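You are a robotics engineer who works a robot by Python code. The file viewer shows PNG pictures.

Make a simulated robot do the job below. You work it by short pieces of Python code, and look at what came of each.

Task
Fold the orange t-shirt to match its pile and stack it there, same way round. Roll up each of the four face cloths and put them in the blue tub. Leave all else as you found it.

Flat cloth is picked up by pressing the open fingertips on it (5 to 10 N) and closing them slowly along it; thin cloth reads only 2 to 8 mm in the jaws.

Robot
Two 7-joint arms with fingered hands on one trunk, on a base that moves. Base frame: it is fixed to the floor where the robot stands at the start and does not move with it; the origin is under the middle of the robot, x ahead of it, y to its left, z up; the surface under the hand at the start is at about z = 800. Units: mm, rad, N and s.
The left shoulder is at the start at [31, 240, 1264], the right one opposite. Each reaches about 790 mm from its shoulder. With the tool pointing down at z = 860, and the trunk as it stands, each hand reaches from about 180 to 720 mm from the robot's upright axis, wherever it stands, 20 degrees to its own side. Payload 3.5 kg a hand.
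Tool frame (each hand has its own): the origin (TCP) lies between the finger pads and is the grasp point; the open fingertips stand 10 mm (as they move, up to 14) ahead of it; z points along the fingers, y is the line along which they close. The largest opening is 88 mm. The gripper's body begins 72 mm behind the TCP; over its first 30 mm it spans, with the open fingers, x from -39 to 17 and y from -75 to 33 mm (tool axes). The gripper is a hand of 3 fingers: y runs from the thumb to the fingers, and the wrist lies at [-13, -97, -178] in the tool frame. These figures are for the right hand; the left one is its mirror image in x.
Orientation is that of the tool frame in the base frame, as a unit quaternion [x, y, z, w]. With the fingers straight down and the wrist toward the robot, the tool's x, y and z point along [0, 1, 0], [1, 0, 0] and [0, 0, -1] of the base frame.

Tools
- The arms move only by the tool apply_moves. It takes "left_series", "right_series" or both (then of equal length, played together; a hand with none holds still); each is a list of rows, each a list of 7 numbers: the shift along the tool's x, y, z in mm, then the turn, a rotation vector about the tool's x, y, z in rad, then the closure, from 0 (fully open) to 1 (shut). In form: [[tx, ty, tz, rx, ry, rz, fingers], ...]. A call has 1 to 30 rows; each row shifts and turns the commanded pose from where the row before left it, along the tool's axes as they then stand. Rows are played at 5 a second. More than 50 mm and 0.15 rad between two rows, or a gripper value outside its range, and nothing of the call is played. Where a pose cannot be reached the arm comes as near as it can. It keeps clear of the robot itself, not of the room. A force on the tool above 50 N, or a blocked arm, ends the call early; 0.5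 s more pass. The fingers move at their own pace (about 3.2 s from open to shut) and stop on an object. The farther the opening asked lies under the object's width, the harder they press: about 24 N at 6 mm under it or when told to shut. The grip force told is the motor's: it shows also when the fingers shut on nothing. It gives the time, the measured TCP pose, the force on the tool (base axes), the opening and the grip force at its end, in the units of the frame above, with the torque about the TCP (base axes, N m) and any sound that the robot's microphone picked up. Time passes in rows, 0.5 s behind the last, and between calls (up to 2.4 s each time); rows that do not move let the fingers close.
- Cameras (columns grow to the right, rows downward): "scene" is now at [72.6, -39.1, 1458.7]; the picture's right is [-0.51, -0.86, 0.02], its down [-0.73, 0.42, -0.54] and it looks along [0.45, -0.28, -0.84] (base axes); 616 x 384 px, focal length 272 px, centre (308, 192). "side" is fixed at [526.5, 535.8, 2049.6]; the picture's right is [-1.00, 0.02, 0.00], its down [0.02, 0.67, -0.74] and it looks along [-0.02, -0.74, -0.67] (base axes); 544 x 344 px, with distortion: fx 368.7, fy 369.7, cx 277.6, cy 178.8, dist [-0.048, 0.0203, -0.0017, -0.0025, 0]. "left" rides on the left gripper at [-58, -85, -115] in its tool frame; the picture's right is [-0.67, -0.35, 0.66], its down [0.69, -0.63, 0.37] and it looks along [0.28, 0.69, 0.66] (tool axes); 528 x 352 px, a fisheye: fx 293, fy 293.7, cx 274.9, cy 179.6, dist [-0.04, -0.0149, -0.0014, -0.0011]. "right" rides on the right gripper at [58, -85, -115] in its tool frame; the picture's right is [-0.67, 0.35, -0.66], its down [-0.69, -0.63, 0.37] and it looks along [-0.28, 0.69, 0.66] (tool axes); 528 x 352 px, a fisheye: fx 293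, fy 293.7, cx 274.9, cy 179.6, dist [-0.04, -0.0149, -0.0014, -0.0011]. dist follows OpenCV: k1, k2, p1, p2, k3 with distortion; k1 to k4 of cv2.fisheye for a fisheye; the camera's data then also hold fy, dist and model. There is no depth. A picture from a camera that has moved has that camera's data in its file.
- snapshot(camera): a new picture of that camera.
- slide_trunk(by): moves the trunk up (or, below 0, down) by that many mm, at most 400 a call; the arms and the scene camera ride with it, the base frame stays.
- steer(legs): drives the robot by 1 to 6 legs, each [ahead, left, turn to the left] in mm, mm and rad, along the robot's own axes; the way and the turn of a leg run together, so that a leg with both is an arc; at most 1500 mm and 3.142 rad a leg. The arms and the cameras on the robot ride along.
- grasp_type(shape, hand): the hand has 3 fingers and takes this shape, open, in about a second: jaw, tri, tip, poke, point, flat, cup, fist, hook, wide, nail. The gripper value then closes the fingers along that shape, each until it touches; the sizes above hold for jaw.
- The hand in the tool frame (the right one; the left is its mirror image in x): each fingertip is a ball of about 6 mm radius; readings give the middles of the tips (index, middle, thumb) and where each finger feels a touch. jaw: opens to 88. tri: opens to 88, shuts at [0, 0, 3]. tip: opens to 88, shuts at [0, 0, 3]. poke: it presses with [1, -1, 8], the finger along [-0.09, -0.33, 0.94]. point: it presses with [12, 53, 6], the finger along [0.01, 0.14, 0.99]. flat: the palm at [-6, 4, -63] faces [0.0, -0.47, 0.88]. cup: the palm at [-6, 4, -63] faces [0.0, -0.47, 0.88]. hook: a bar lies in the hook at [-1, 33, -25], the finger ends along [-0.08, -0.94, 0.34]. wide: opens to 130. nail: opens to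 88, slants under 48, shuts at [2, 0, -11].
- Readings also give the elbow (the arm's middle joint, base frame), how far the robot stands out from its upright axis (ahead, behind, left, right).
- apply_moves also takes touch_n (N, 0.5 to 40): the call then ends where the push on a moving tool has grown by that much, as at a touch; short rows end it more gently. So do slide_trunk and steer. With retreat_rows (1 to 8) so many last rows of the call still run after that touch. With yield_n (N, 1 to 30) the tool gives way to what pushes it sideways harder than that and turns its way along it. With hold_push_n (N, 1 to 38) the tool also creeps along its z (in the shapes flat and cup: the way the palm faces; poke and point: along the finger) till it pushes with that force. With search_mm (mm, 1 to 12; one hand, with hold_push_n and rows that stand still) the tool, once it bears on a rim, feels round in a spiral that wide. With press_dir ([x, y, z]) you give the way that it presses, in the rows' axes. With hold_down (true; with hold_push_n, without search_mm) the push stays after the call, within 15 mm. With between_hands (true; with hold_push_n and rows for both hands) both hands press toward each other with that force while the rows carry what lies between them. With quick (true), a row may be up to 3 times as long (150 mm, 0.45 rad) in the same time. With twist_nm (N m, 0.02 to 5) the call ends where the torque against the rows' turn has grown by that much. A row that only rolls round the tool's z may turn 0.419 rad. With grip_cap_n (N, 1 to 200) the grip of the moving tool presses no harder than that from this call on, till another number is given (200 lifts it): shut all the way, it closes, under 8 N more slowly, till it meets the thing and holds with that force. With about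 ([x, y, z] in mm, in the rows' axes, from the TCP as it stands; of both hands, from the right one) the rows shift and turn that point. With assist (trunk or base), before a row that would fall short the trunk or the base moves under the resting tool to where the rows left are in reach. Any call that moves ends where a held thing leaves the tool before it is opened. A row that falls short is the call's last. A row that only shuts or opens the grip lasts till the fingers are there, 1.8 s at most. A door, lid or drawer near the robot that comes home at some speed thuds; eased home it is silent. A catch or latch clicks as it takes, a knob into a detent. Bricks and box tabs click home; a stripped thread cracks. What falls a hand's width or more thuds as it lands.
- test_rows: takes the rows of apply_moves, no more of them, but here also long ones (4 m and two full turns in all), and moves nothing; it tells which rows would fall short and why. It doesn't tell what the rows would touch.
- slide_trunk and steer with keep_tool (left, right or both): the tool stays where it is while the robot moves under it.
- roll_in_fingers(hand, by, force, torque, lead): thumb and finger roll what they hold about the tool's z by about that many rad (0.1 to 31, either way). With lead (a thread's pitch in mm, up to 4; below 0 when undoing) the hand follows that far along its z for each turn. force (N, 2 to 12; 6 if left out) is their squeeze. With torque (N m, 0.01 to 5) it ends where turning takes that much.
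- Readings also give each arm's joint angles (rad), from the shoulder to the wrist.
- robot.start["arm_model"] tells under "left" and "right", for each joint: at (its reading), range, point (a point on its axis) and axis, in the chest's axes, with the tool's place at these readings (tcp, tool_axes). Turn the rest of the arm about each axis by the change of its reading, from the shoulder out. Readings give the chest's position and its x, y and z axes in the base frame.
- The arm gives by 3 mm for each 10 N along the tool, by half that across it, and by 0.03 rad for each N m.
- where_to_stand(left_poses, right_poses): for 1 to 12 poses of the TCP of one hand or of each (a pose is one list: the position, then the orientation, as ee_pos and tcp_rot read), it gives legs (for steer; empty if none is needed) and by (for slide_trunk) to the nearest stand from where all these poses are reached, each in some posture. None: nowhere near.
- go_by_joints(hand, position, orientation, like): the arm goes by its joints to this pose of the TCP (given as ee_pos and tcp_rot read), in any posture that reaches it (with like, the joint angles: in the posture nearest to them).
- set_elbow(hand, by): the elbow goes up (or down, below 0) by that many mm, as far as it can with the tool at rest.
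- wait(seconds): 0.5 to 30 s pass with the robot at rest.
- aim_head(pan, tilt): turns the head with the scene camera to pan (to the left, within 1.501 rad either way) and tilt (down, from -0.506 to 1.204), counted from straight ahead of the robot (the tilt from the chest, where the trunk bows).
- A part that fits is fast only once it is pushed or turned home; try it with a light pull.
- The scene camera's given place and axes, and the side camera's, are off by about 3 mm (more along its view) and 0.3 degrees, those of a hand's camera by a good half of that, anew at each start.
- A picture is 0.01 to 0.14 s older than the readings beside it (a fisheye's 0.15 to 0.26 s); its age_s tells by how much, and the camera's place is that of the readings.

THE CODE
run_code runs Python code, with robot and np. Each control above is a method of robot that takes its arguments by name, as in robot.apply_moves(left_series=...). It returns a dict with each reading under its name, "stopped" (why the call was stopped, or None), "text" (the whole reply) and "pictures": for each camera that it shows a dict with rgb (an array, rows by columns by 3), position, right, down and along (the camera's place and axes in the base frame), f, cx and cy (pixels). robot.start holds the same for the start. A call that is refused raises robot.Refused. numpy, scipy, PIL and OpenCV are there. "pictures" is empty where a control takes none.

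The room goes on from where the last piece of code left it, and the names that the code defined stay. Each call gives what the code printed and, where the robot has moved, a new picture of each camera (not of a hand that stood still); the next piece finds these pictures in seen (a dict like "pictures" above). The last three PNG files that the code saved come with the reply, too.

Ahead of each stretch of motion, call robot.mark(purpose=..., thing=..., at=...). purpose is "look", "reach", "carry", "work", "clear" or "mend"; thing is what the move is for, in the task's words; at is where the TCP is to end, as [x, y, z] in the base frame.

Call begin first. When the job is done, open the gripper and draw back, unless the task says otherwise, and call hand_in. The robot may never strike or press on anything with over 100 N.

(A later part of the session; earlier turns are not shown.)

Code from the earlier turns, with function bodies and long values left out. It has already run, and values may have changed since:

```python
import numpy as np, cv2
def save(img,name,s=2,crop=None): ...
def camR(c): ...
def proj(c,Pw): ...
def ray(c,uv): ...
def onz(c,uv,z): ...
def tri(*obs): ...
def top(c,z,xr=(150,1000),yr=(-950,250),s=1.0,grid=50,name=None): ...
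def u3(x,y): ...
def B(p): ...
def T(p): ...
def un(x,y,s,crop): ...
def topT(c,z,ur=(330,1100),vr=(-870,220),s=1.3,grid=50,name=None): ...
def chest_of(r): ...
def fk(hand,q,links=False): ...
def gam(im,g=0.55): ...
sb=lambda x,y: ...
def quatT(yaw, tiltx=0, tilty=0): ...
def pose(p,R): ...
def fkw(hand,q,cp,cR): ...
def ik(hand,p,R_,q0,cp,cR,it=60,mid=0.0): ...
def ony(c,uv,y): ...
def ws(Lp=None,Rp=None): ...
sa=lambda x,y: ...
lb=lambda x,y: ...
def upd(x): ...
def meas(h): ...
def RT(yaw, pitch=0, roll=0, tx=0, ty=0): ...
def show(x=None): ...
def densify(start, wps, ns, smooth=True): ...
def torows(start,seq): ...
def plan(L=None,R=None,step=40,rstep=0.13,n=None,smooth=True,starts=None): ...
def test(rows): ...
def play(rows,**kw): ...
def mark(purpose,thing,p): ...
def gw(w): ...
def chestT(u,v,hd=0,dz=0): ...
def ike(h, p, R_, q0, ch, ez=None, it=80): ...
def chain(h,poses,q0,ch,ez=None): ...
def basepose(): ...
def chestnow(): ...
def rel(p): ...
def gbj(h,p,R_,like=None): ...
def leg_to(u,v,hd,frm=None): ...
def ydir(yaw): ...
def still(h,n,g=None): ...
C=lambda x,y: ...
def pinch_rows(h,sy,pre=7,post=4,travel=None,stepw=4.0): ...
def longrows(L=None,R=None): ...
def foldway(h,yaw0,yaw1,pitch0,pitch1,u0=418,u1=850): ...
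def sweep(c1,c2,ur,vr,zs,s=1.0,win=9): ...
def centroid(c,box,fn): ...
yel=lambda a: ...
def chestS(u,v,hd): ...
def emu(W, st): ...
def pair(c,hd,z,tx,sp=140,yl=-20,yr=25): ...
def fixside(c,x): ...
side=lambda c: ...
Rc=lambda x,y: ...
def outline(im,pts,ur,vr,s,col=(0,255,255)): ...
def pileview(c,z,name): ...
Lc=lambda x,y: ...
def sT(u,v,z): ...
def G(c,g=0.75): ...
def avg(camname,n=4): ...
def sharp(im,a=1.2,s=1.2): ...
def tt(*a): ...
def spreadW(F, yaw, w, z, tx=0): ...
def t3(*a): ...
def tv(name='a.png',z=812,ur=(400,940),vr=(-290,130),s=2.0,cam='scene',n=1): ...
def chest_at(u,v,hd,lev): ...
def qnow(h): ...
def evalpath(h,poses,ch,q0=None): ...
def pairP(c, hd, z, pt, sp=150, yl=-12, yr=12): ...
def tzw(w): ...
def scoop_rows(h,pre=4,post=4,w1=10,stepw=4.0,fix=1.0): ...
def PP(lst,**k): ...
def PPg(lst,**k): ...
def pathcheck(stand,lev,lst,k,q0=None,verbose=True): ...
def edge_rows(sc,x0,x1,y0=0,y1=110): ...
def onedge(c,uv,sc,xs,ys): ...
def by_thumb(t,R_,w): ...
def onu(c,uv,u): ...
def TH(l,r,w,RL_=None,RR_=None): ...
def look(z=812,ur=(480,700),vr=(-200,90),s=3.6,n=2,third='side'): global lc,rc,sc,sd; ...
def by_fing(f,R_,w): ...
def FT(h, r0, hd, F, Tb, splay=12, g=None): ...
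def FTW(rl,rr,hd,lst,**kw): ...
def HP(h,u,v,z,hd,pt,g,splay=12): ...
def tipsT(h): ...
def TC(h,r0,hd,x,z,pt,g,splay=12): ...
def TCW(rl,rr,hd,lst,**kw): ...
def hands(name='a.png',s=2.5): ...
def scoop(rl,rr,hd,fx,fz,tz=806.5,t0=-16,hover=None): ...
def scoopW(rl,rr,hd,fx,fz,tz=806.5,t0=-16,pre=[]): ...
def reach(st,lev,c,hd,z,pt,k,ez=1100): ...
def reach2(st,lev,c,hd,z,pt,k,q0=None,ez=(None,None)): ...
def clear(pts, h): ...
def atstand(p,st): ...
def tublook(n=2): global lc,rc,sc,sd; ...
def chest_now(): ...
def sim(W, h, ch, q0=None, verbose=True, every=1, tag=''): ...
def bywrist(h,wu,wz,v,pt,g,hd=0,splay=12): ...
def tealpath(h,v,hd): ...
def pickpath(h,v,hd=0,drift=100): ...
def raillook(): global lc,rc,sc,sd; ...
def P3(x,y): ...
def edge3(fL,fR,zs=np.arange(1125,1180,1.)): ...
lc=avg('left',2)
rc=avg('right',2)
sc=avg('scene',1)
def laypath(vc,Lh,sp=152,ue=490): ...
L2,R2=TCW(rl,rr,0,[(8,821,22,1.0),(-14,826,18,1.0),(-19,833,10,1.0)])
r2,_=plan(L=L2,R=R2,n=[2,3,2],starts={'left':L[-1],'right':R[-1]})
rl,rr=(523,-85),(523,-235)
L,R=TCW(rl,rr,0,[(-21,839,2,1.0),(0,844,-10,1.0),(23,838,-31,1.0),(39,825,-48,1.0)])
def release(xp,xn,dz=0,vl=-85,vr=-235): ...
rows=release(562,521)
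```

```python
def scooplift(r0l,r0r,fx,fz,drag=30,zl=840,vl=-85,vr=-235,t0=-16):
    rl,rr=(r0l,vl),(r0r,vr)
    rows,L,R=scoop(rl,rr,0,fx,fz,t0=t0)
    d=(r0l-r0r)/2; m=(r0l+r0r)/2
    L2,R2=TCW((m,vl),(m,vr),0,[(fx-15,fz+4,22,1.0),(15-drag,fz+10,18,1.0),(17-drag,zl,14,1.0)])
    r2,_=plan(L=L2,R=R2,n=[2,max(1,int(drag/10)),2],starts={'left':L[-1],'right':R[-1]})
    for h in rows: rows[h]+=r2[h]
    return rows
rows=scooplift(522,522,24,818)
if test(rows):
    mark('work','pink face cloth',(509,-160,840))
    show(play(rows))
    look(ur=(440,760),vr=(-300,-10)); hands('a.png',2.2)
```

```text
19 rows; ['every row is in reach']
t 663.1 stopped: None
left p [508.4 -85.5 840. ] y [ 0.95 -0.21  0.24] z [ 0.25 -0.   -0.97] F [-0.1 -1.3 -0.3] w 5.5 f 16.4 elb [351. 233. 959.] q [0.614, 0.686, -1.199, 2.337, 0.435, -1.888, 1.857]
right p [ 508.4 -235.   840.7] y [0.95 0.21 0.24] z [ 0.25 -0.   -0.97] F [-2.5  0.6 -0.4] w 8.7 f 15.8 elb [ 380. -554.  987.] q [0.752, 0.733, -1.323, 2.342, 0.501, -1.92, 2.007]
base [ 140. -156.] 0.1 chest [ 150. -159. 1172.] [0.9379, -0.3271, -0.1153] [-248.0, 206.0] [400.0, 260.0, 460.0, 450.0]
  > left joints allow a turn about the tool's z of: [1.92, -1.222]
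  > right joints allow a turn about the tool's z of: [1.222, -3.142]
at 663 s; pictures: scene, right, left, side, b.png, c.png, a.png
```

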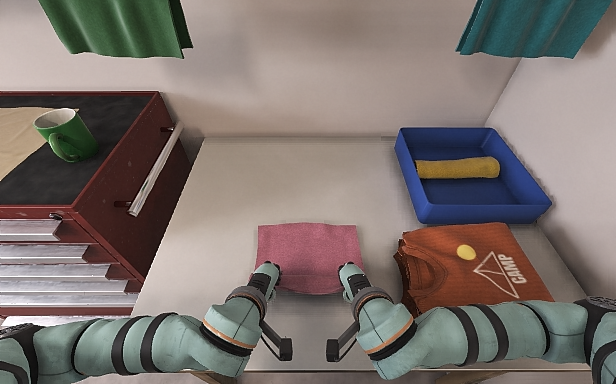

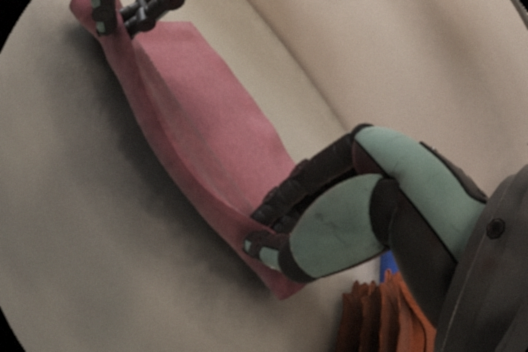

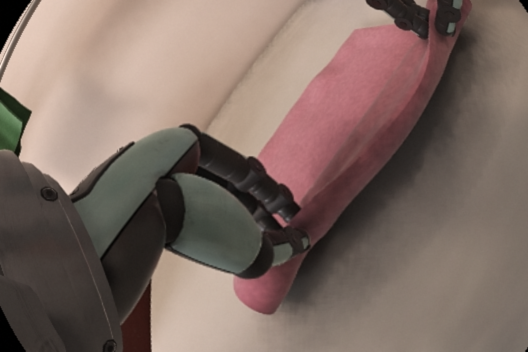

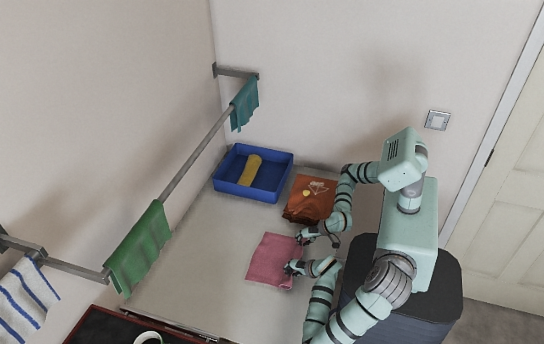

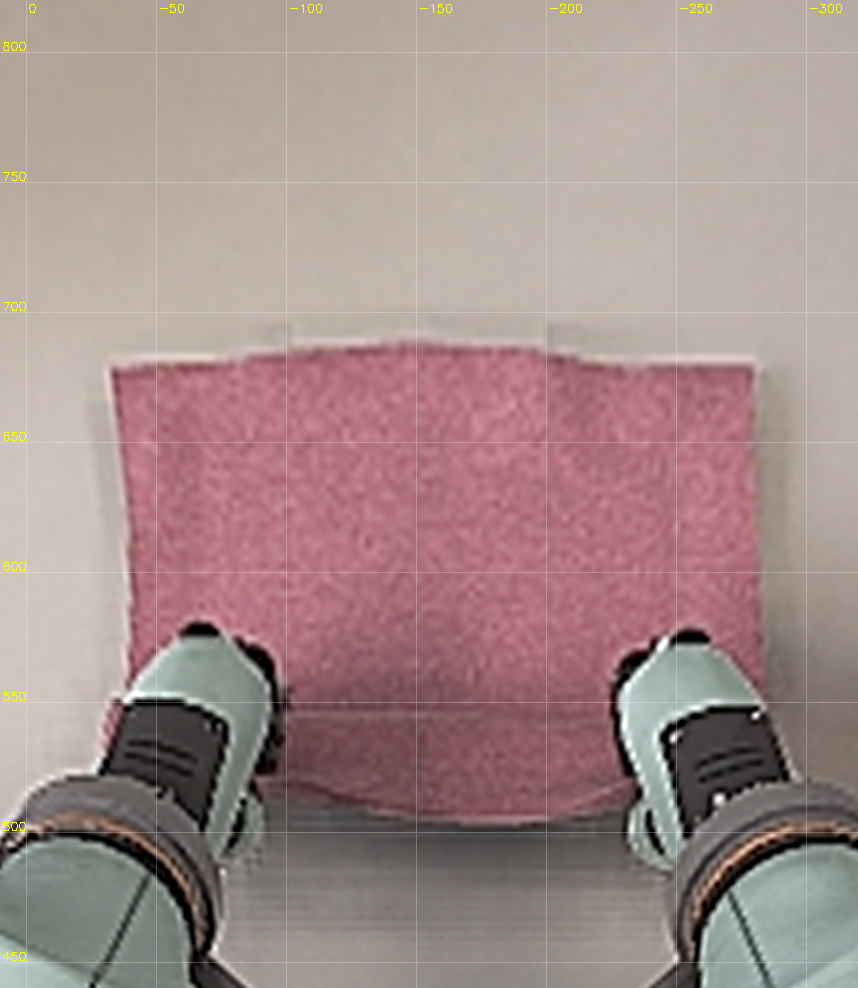

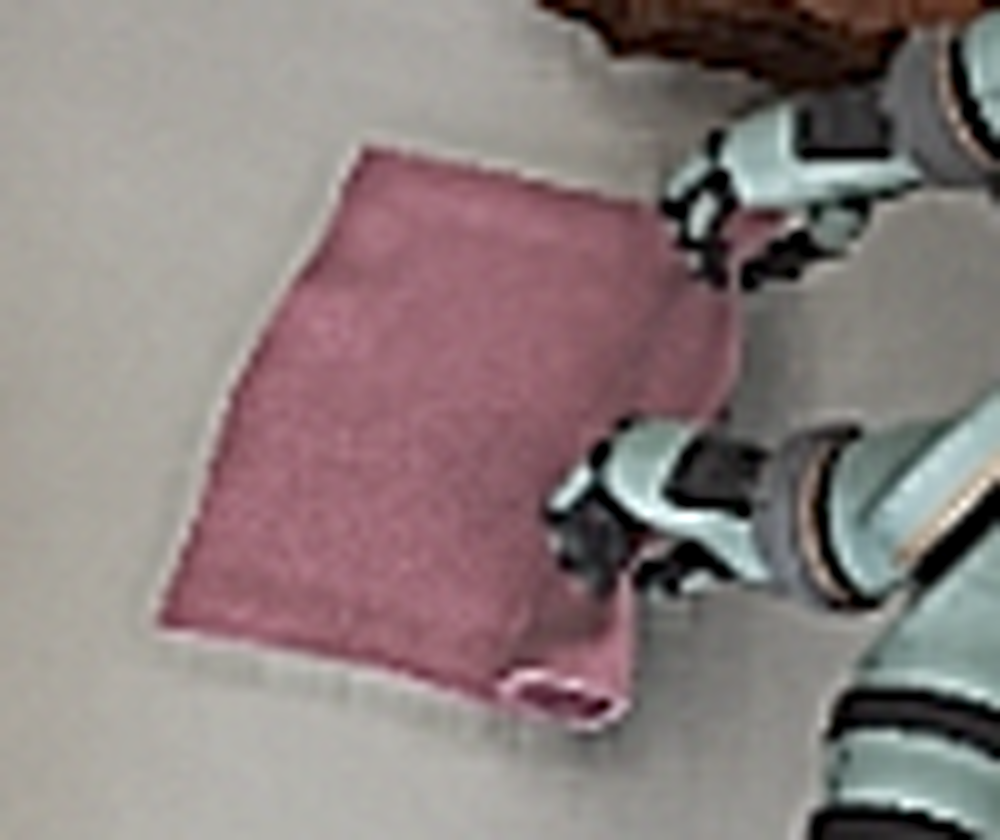

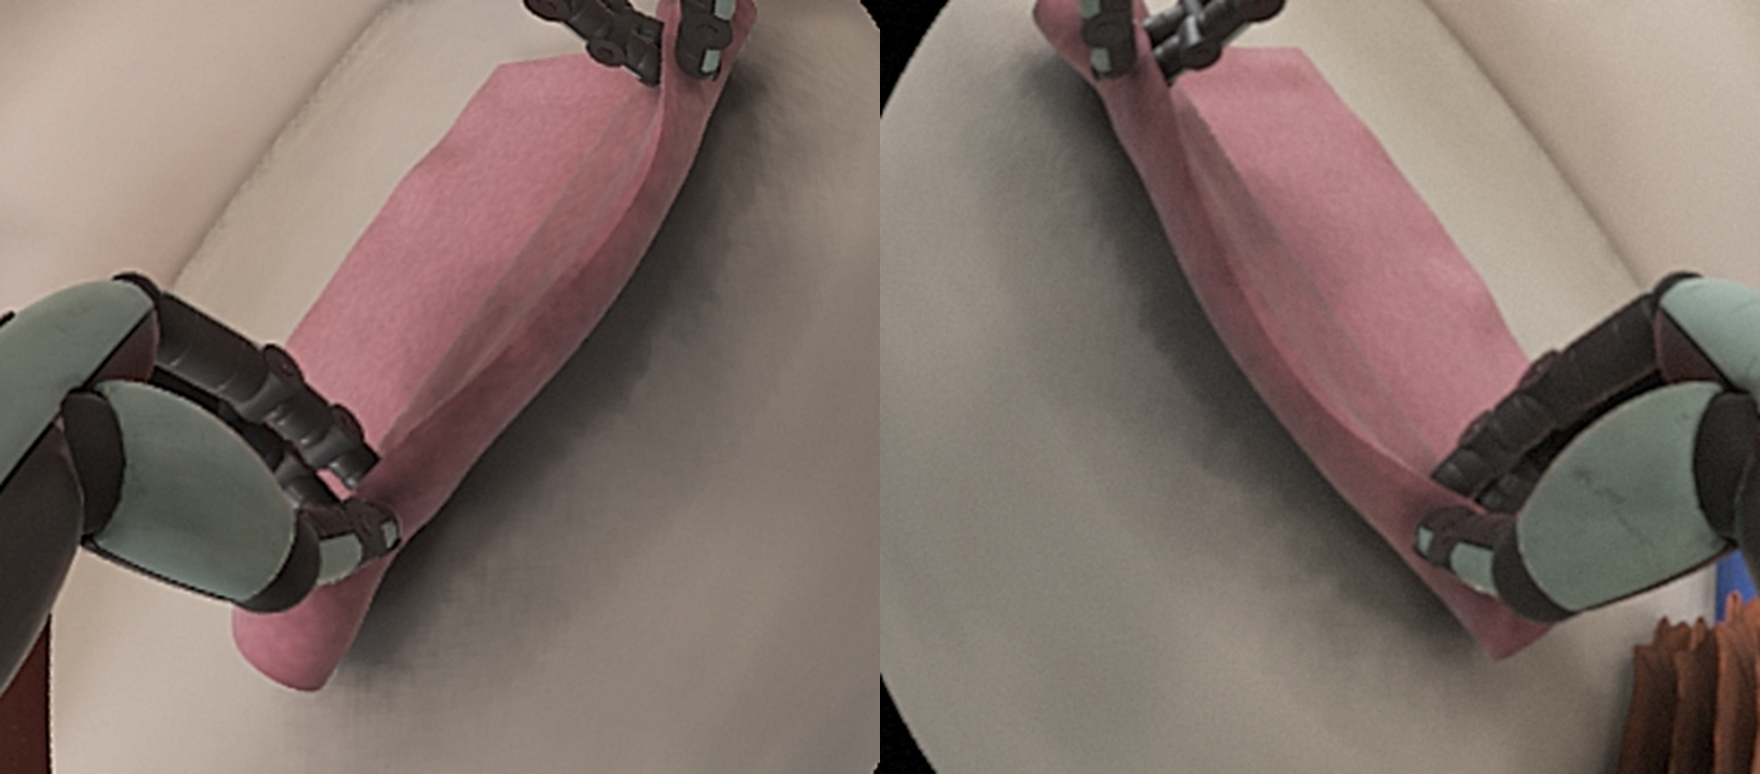

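```python
def vault(r0,adv=87,zt=853,ze=826,pe=-48,vl=-85,vr=-235):
    s=(adv-17)/70.
    k=[(17+10*s,zt-4,10),(17+29*s,zt,2),(17+49*s,zt-6,-18),(17+64*s,ze+(zt-ze)*10/27,-38),(adv,ze,pe)]
    L,R=TCW((r0,vl),(r0,vr),0,[(x,z,p,1.0) for x,z,p in k])
    return plan(L=L,R=R,n=[2,2,3,3,2])[0]
rows=vault(492)
if test(rows):
    mark('work','pink face cloth',(579,-160,826))
    show(play(rows))
    look(ur=(440,760),vr=(-300,-10)); hands('a.png',2.2)
```

```text
12 rows; ['every row is in reach']
t 666.4 stopped: None
left p [578.5 -85.2 826.5] y [ 0.66 -0.21 -0.72] z [-0.74  0.   -0.67] F [-0.7 -0.9  0.4] w 5.2 f 16.0 elb [ 453.  160. 1022.] q [1.012, 0.513, -0.915, 1.401, 1.89, -1.988, 1.433]
right p [ 578.5 -235.1  825.6] y [ 0.65  0.21 -0.73] z [-0.74  0.01 -0.67] F [-2.3  0.6 -1.3] w 5.8 f 16.1 elb [ 464. -489. 1051.] q [1.114, 0.583, -1.094, 1.401, 1.95, -1.801, 1.361]
base [ 140. -156.] 0.1 chest [ 151. -159. 1172.] [0.9378, -0.3271, -0.1164] [-248.0, 206.0] [560.0, 260.0, 400.0, 400.0]
  > left joints allow a turn about the tool's z of: [1.571, -1.571]
  > right joints allow a turn about the tool's z of: [1.571, -1.571]
at 666 s; pictures: scene, right, left, side, b.png, c.png, a.png
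```

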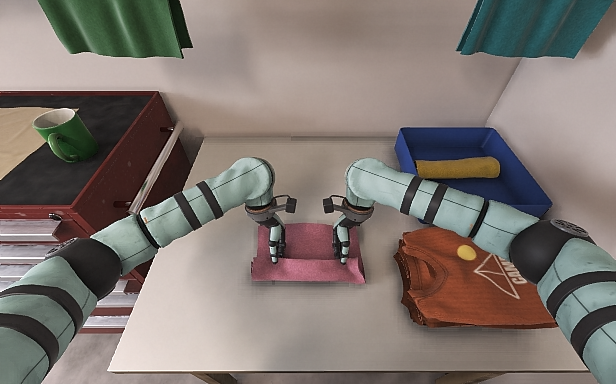

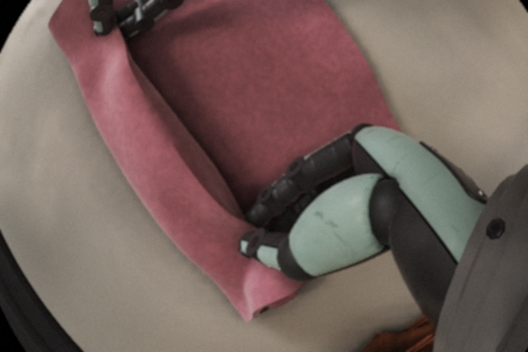

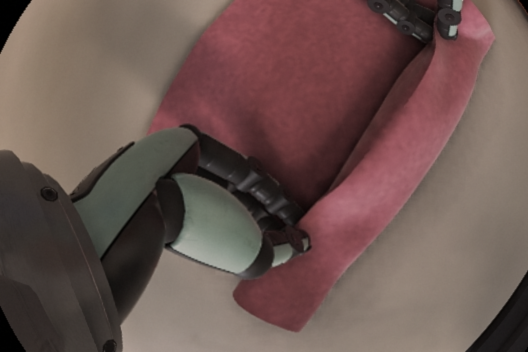

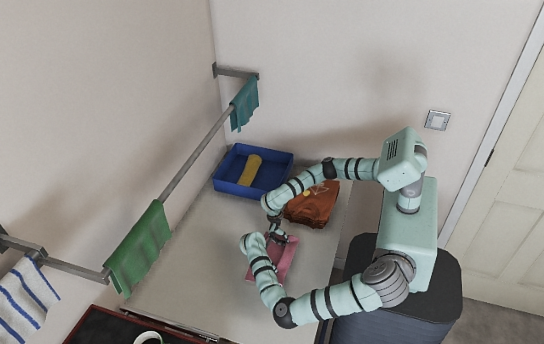

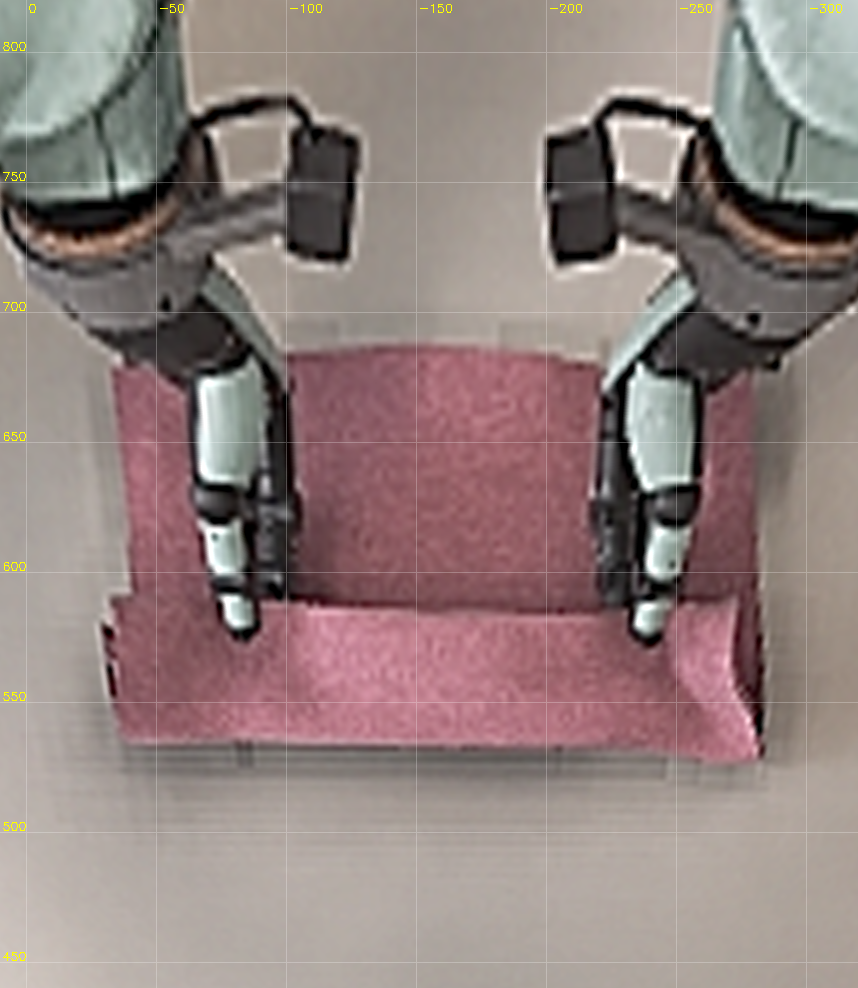

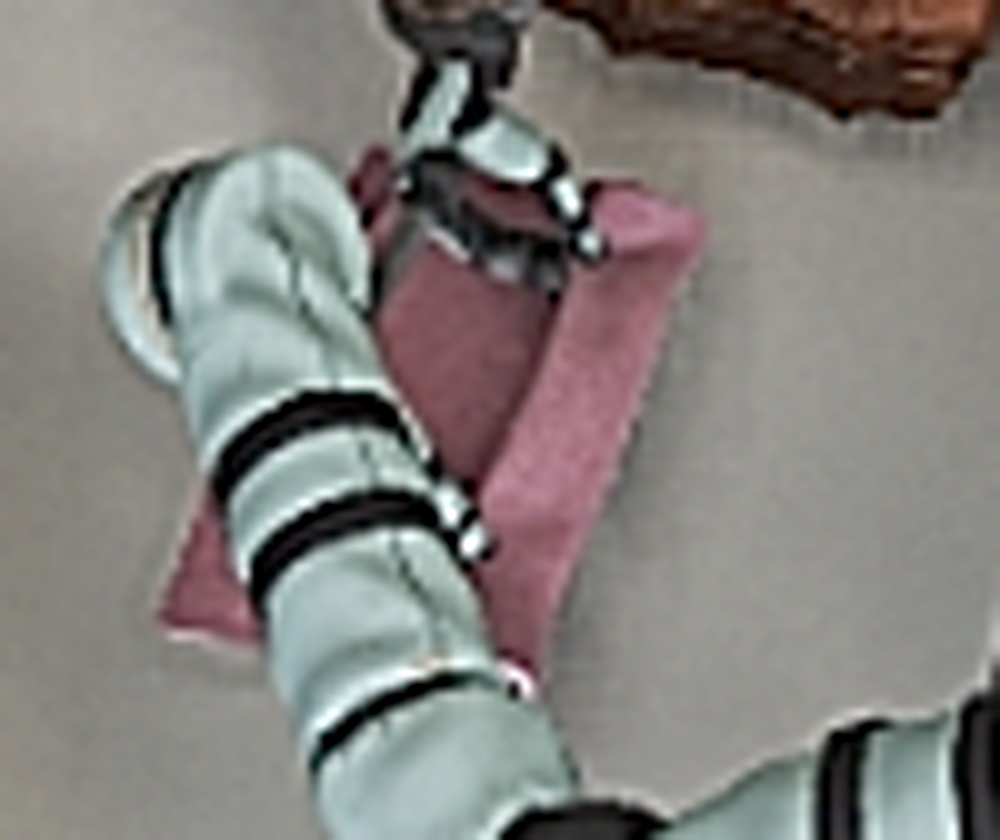

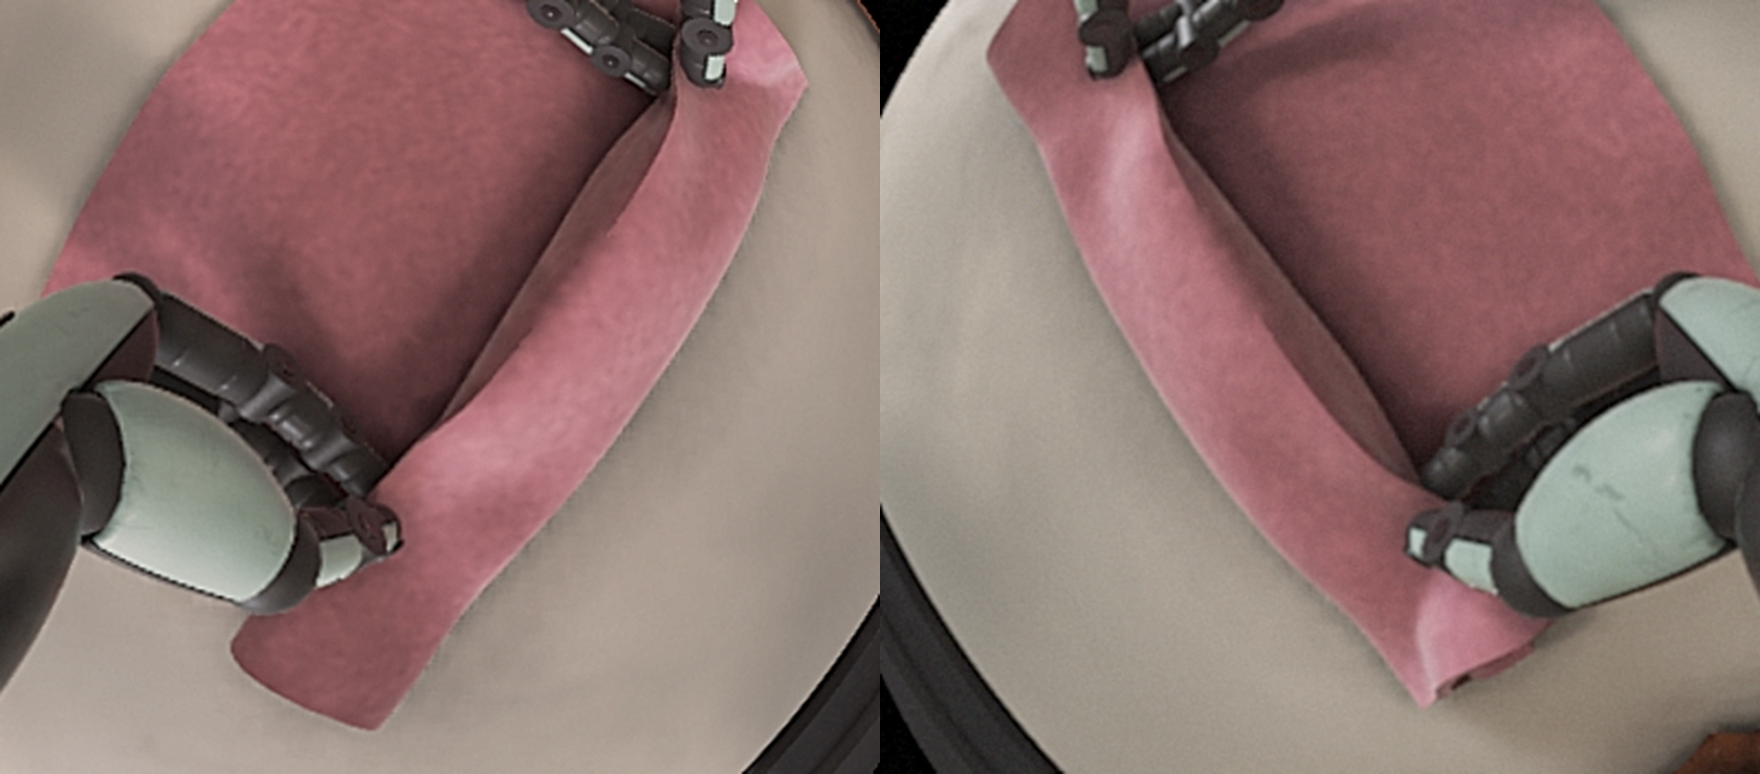

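```python
def HL(x,y): return ((x+.5)/2.2-.5+128,(y+.5)/2.2-.5)
def HR(x,y): return ((x-880+.5)/2.2-.5,(y+.5)/2.2-.5)
def curve3(pl,pr,zs=np.arange(800,860,1.),vmid=-160):
    # both curves run along v; find z where they agree at mid
    best=None
    for z in zs:
        A=np.array([T(onz(lc,HL(*p),z)) for p in pl]); Bq=np.array([T(onz(rc,HR(*p),z)) for p in pr])
        A=A[np.argsort(A[:,1])]; Bq=Bq[np.argsort(Bq[:,1])]
        print(z,np.interp([-130,-160,-190],A[:,1],A[:,0]).round(0),np.interp([-130,-160,-190],Bq[:,1],Bq[:,0]).round(0))
print('lower'); curve3([(440,420),(480,350),(540,250),(600,165),(650,105)],[(1170,130),(1225,210),(1290,290),(1370,390),(1415,460)],zs=[808,815,822,830])
print('crest'); curve3([(440,420),(500,365),(560,290),(620,220),(665,150)],[(1175,160),(1215,240),(1270,330),(1340,420),(1400,475)],zs=[825,832,840])
print(T(lc['position']),T(rc['position']),T(sc['position']))
```

```text
lower
808 [575. 578. 578.] [573. 575. 576.]
815 [576. 579. 579.] [574. 576. 577.]
822 [577. 580. 580.] [575. 577. 578.]
830 [578. 581. 580.] [576. 578. 579.]
crest
825 [573. 571. 568.] [571. 569. 569.]
832 [574. 572. 570.] [573. 571. 570.]
840 [576. 573. 571.] [575. 572. 572.]
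[ 600.51645589 -124.55728081  974.4       ] [ 599.81602589 -197.71382117  973.6       ] [ 279.98837539 -159.14383321 1378.5       ]
at 666 s; pictures: none, as the robot has not moved
```

```python
L,R=FTW((0,-85),(0,-235),0,[((586,818),(573,830),1.0)])
rows=release(582,536)
if test(rows):
    mark('clear','pink face cloth',(543,-160,850))
    show(play(rows))
    look(ur=(440,760),vr=(-300,-10)); hands('a.png',2.2)
```

```text
12 rows; ['every row is in reach']
t 669.3 stopped: None
left p [542.9 -84.6 850.3] y [ 0.94 -0.21  0.28] z [ 0.29 -0.   -0.96] F [ 0.5 -0.6 -0.1] w 39.1 f 0.1 elb [351. 227. 954.] q [0.6, 0.661, -1.086, 2.276, 0.41, -1.803, 1.726]
right p [ 542.5 -235.2  850.1] y [0.94 0.21 0.28] z [ 0.29 -0.   -0.96] F [-1.9  2.  -0.2] w 40.0 f 0.1 elb [ 384. -554.  989.] q [0.763, 0.731, -1.248, 2.281, 0.473, -1.833, 1.916]
base [ 140. -156.] 0.1 chest [ 149. -159. 1172.] [0.9379, -0.3271, -0.1153] [-248.0, 206.0] [450.0, 260.0, 450.0, 460.0]
  > left joints allow a turn about the tool's z of: [1.571, -1.222]
  > right joints allow a turn about the tool's z of: [1.222, -3.142]
at 669 s; pictures: scene, right, left, side, b.png, c.png, a.png
```

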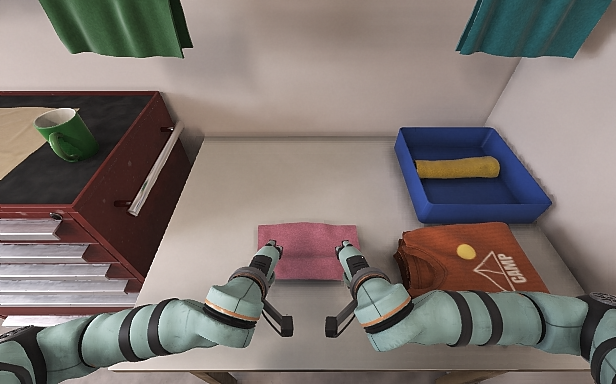

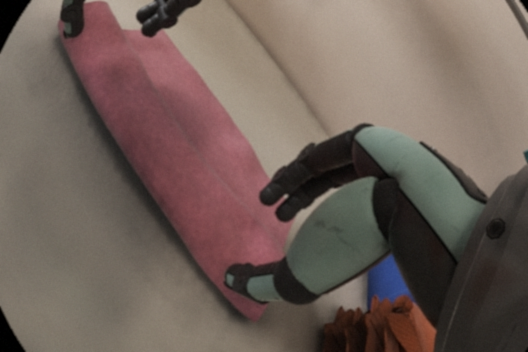

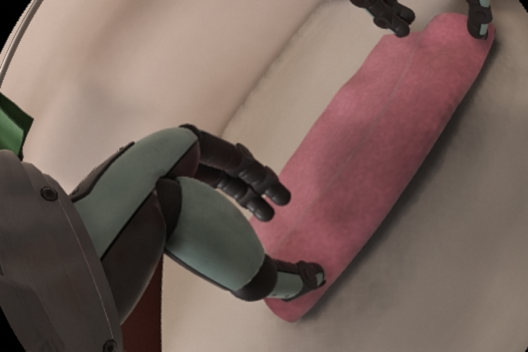

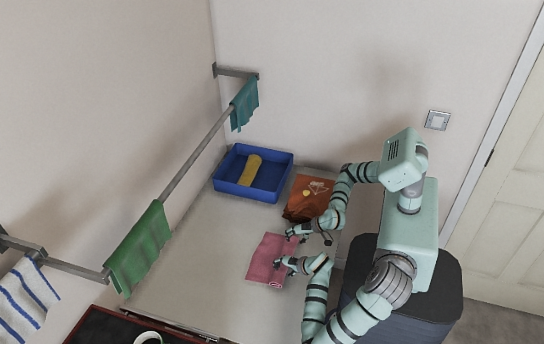

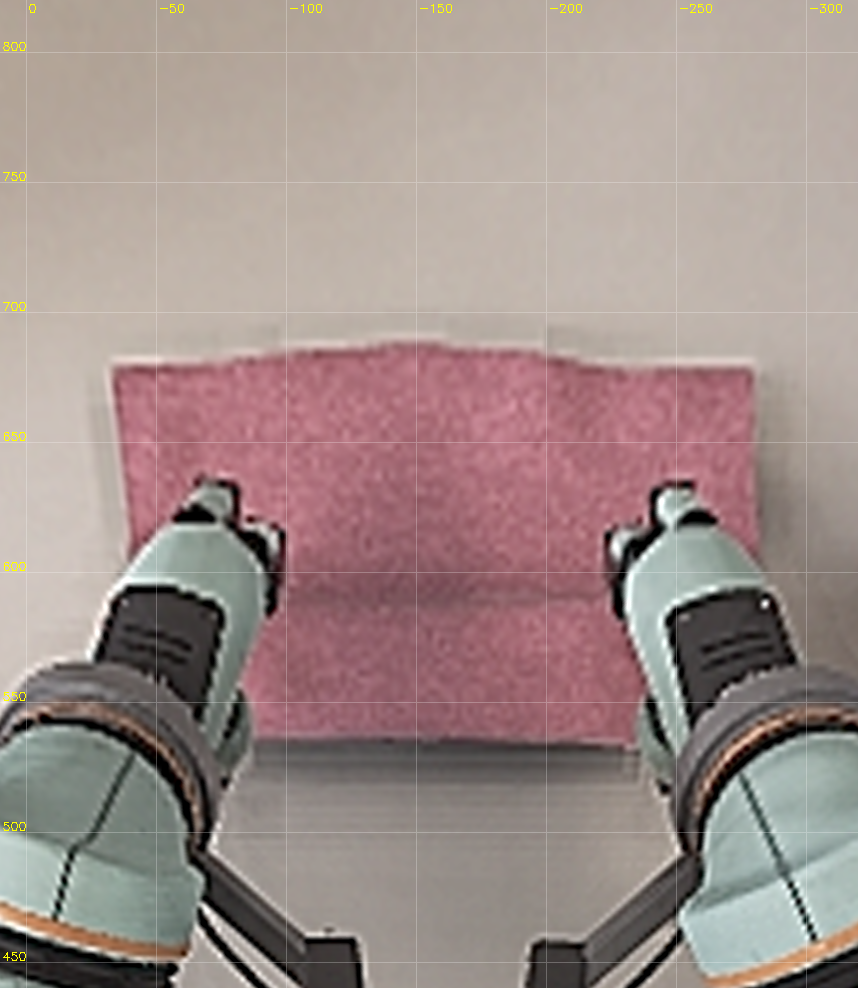

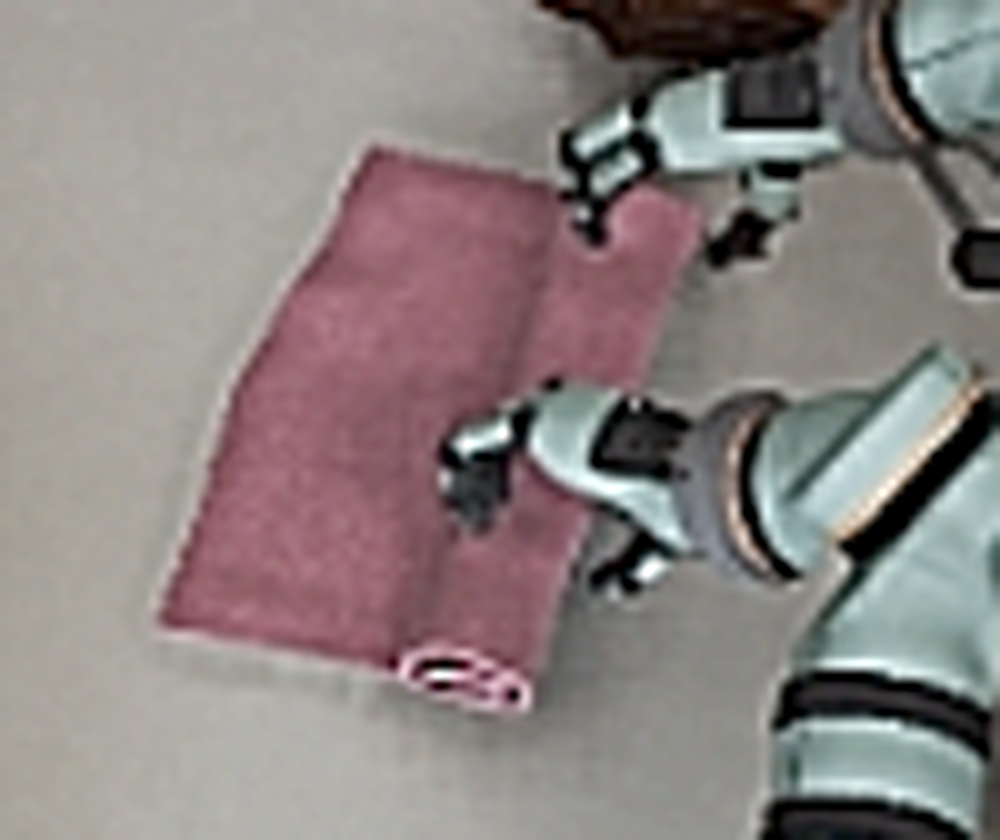

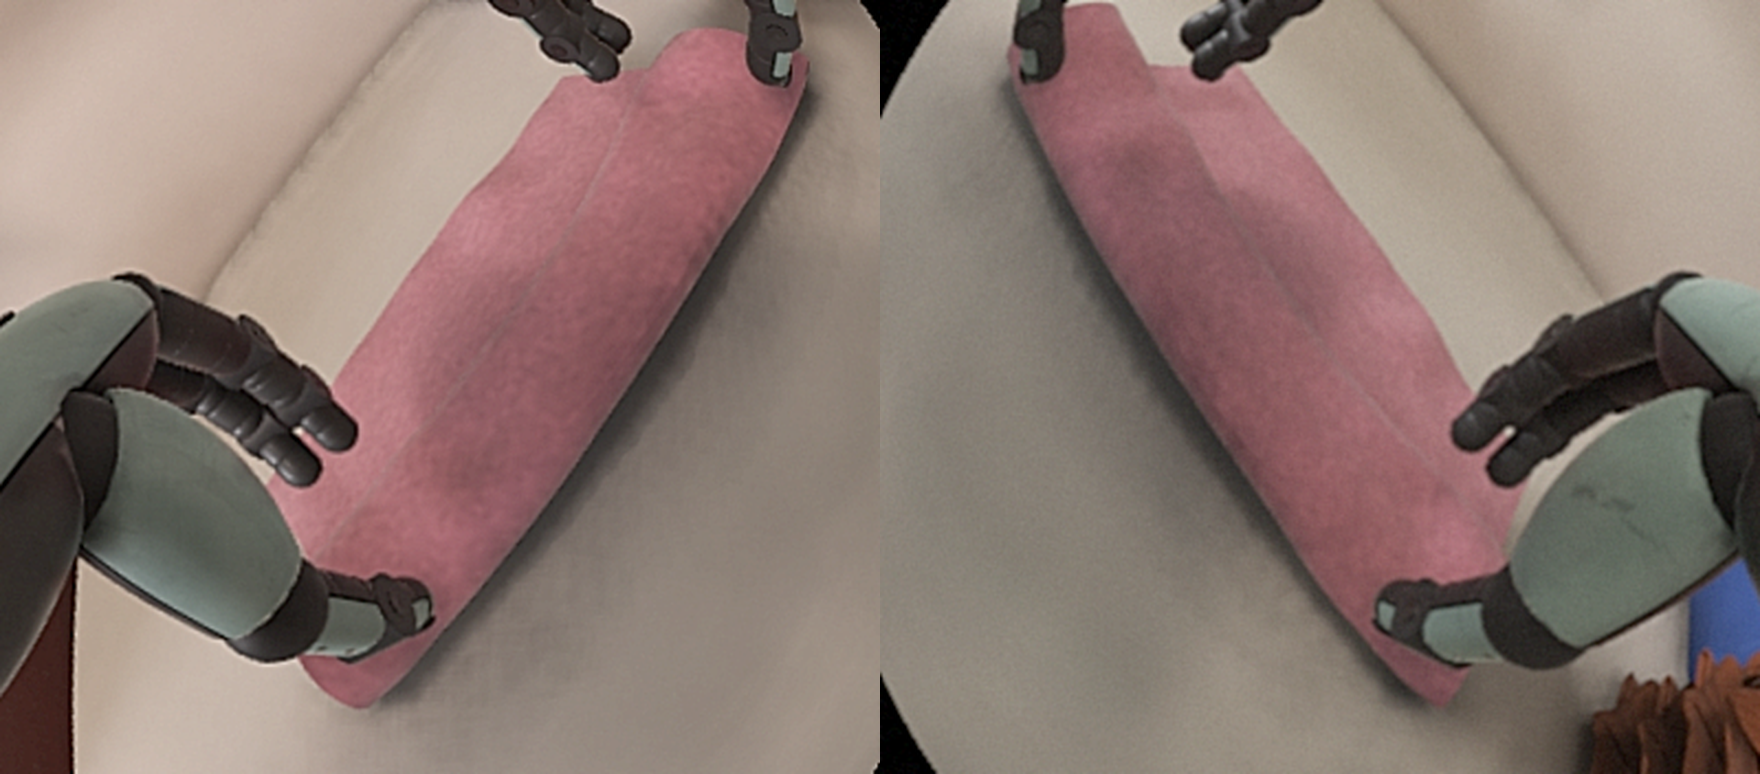

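```python
rows=scooplift(536,533,25,819,drag=25,zl=842)
if test(rows):
    mark('work','pink face cloth',(527,-160,842))
    show(play(rows))
    look(ur=(440,760),vr=(-300,-10)); hands('a.png',2.2)
```

```text
18 rows; ['every row is in reach']
t 673.4 stopped: None
left p [526.6 -85.5 841.4] y [ 0.95 -0.21  0.23] z [ 0.24  0.   -0.97] F [-1.5 -1.4 -1.1] w 8.1 f 16.1 elb [339. 225. 945.] q [0.555, 0.641, -1.075, 2.293, 0.44, -1.834, 1.714]
right p [ 526.5 -235.3  842.2] y [0.95 0.21 0.23] z [ 0.24 -0.   -0.97] F [-2.5  2.7  1.8] w 0.0 f 16.1 elb [ 375. -554.  981.] q [0.719, 0.721, -1.23, 2.302, 0.506, -1.855, 1.904]
base [ 140. -156.] 0.1 chest [ 150. -159. 1172.] [0.9379, -0.3271, -0.1155] [-248.0, 206.0] [420.0, 260.0, 450.0, 460.0]
  > left joints allow a turn about the tool's z of: [1.571, -1.047]
  > right joints allow a turn about the tool's z of: [1.222, -3.316]
at 673 s; pictures: scene, right, left, side, b.png, c.png, a.png
```

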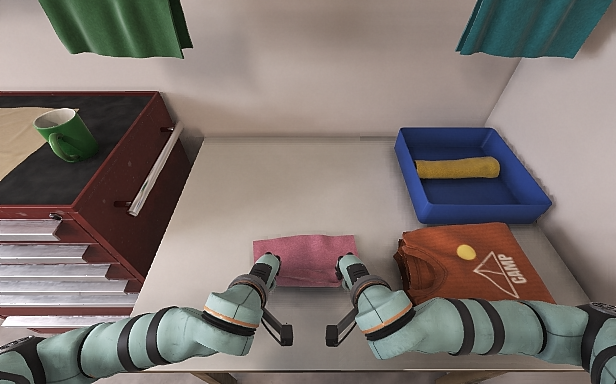

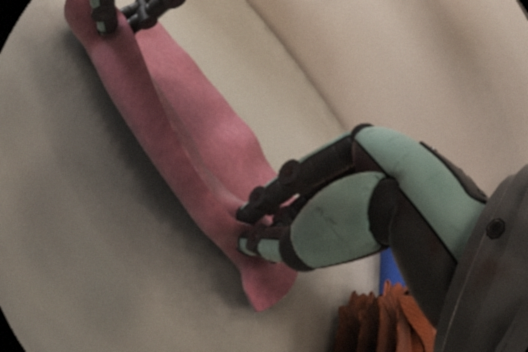

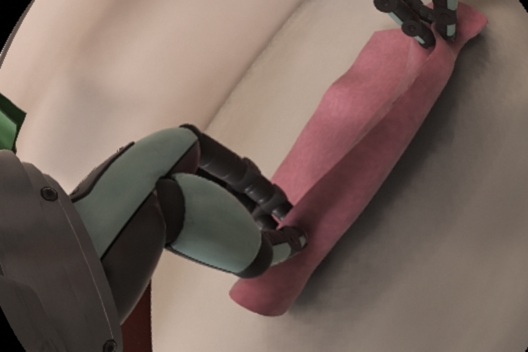

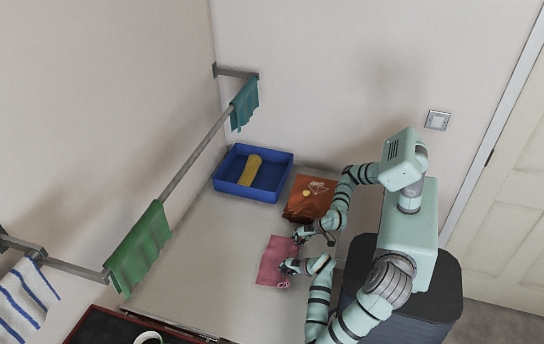

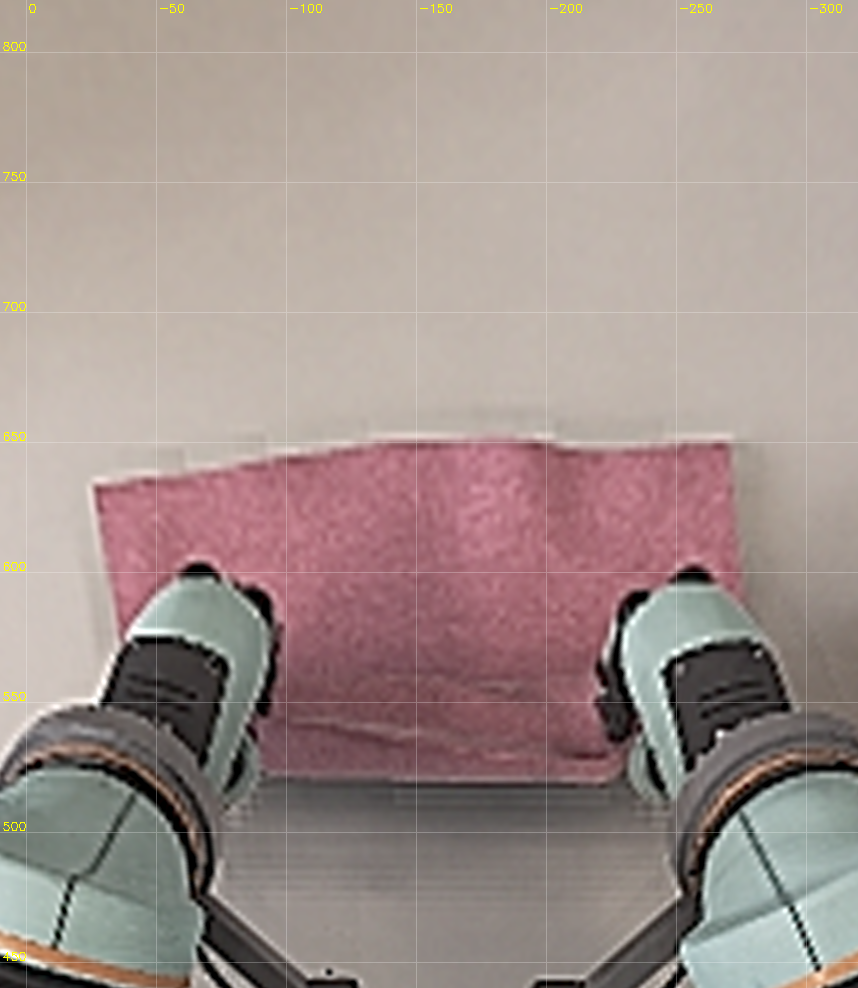

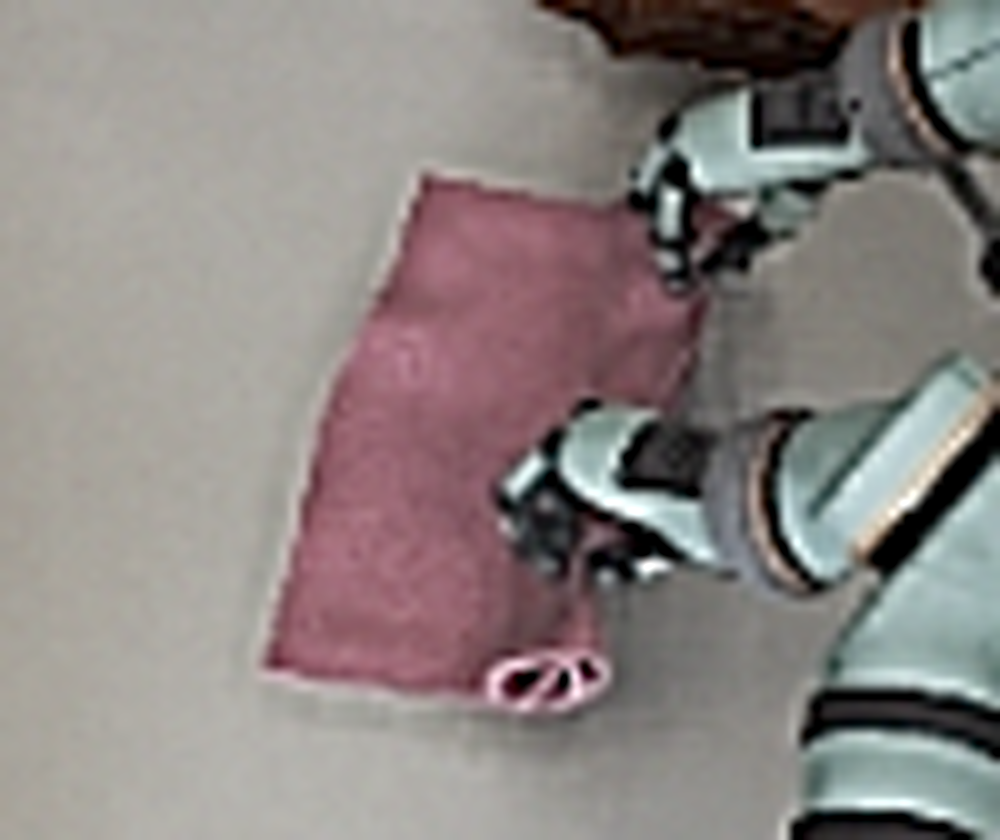

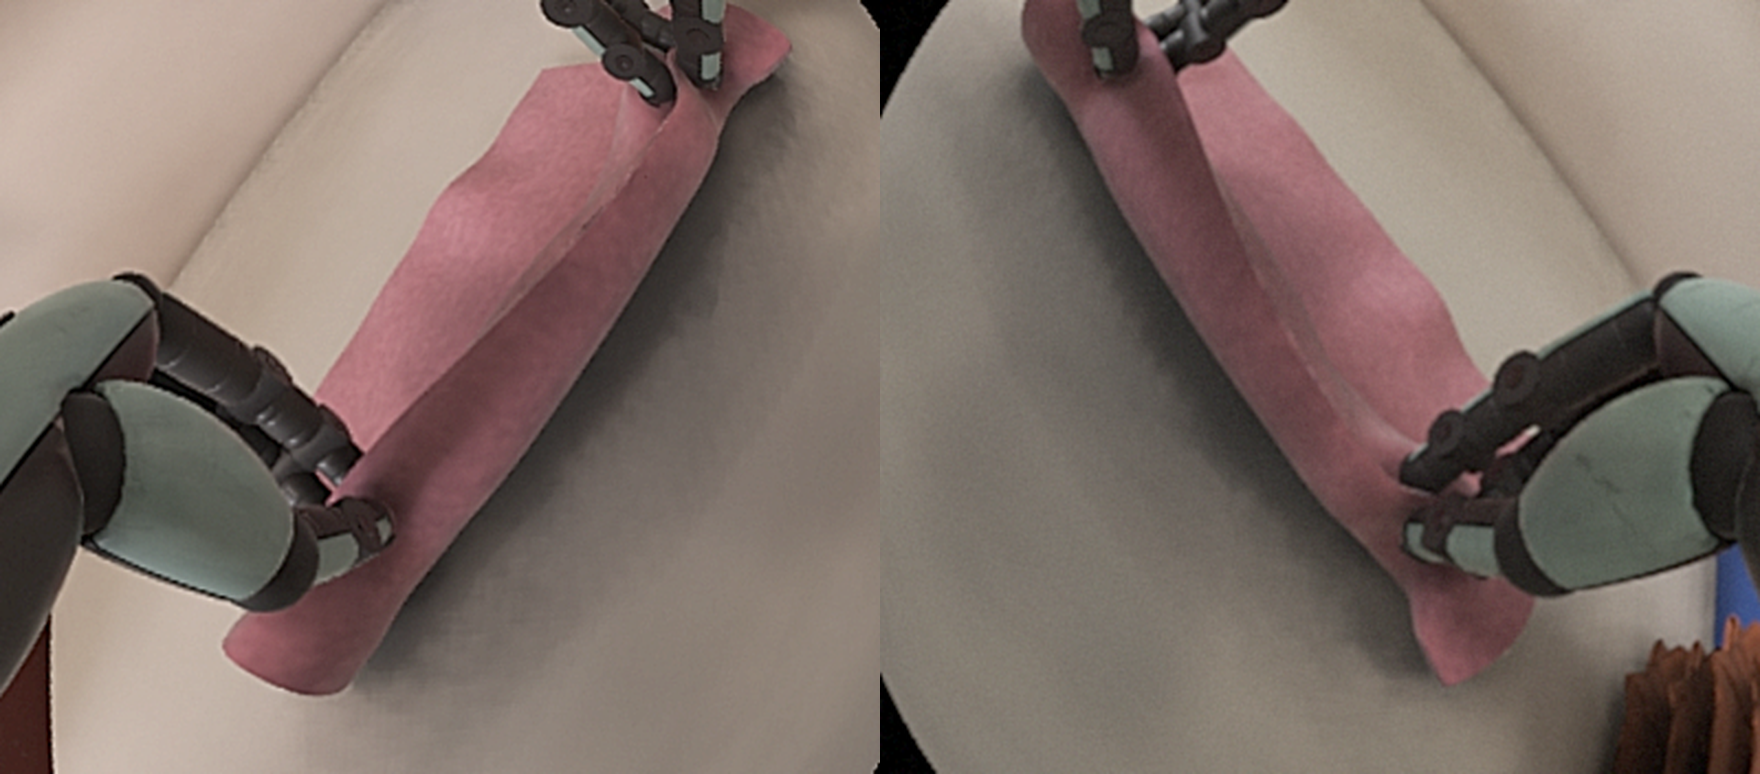

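```python
rows=vault(509,adv=91,zt=855,ze=827)
if test(rows):
    mark('work','pink face cloth',(600,-160,827))
    show(play(rows))
    look(ur=(440,760),vr=(-300,-10)); hands('a.png',2.2)
```

```text
12 rows; ['every row is in reach']
t 676.4 stopped: None
left p [600.2 -85.  827. ] y [ 0.65 -0.21 -0.73] z [-0.75 -0.   -0.67] F [-0.8 -4.5  0.9] w 4.6 f 16.2 elb [ 455.  142. 1017.] q [1.014, 0.442, -0.824, 1.276, 1.866, -2.063, 1.381]
right p [ 601. -234.  827.] y [ 0.66  0.2  -0.73] z [-0.74  0.   -0.67] F [-1.4  1.2  1. ] w 0.0 f 15.6 elb [ 468. -472. 1049.] q [1.126, 0.525, -1.044, 1.281, 1.943, -1.855, 1.316]
base [ 140. -156.] 0.1 chest [ 152. -159. 1172.] [0.9377, -0.327, -0.1173] [-248.0, 206.0] [580.0, 260.0, 380.0, 380.0]
  > left joints allow a turn about the tool's z of: [1.222, -1.396]
  > right joints allow a turn about the tool's z of: [1.396, -1.222]
at 676 s; pictures: scene, right, left, side, b.png, c.png, a.png
```

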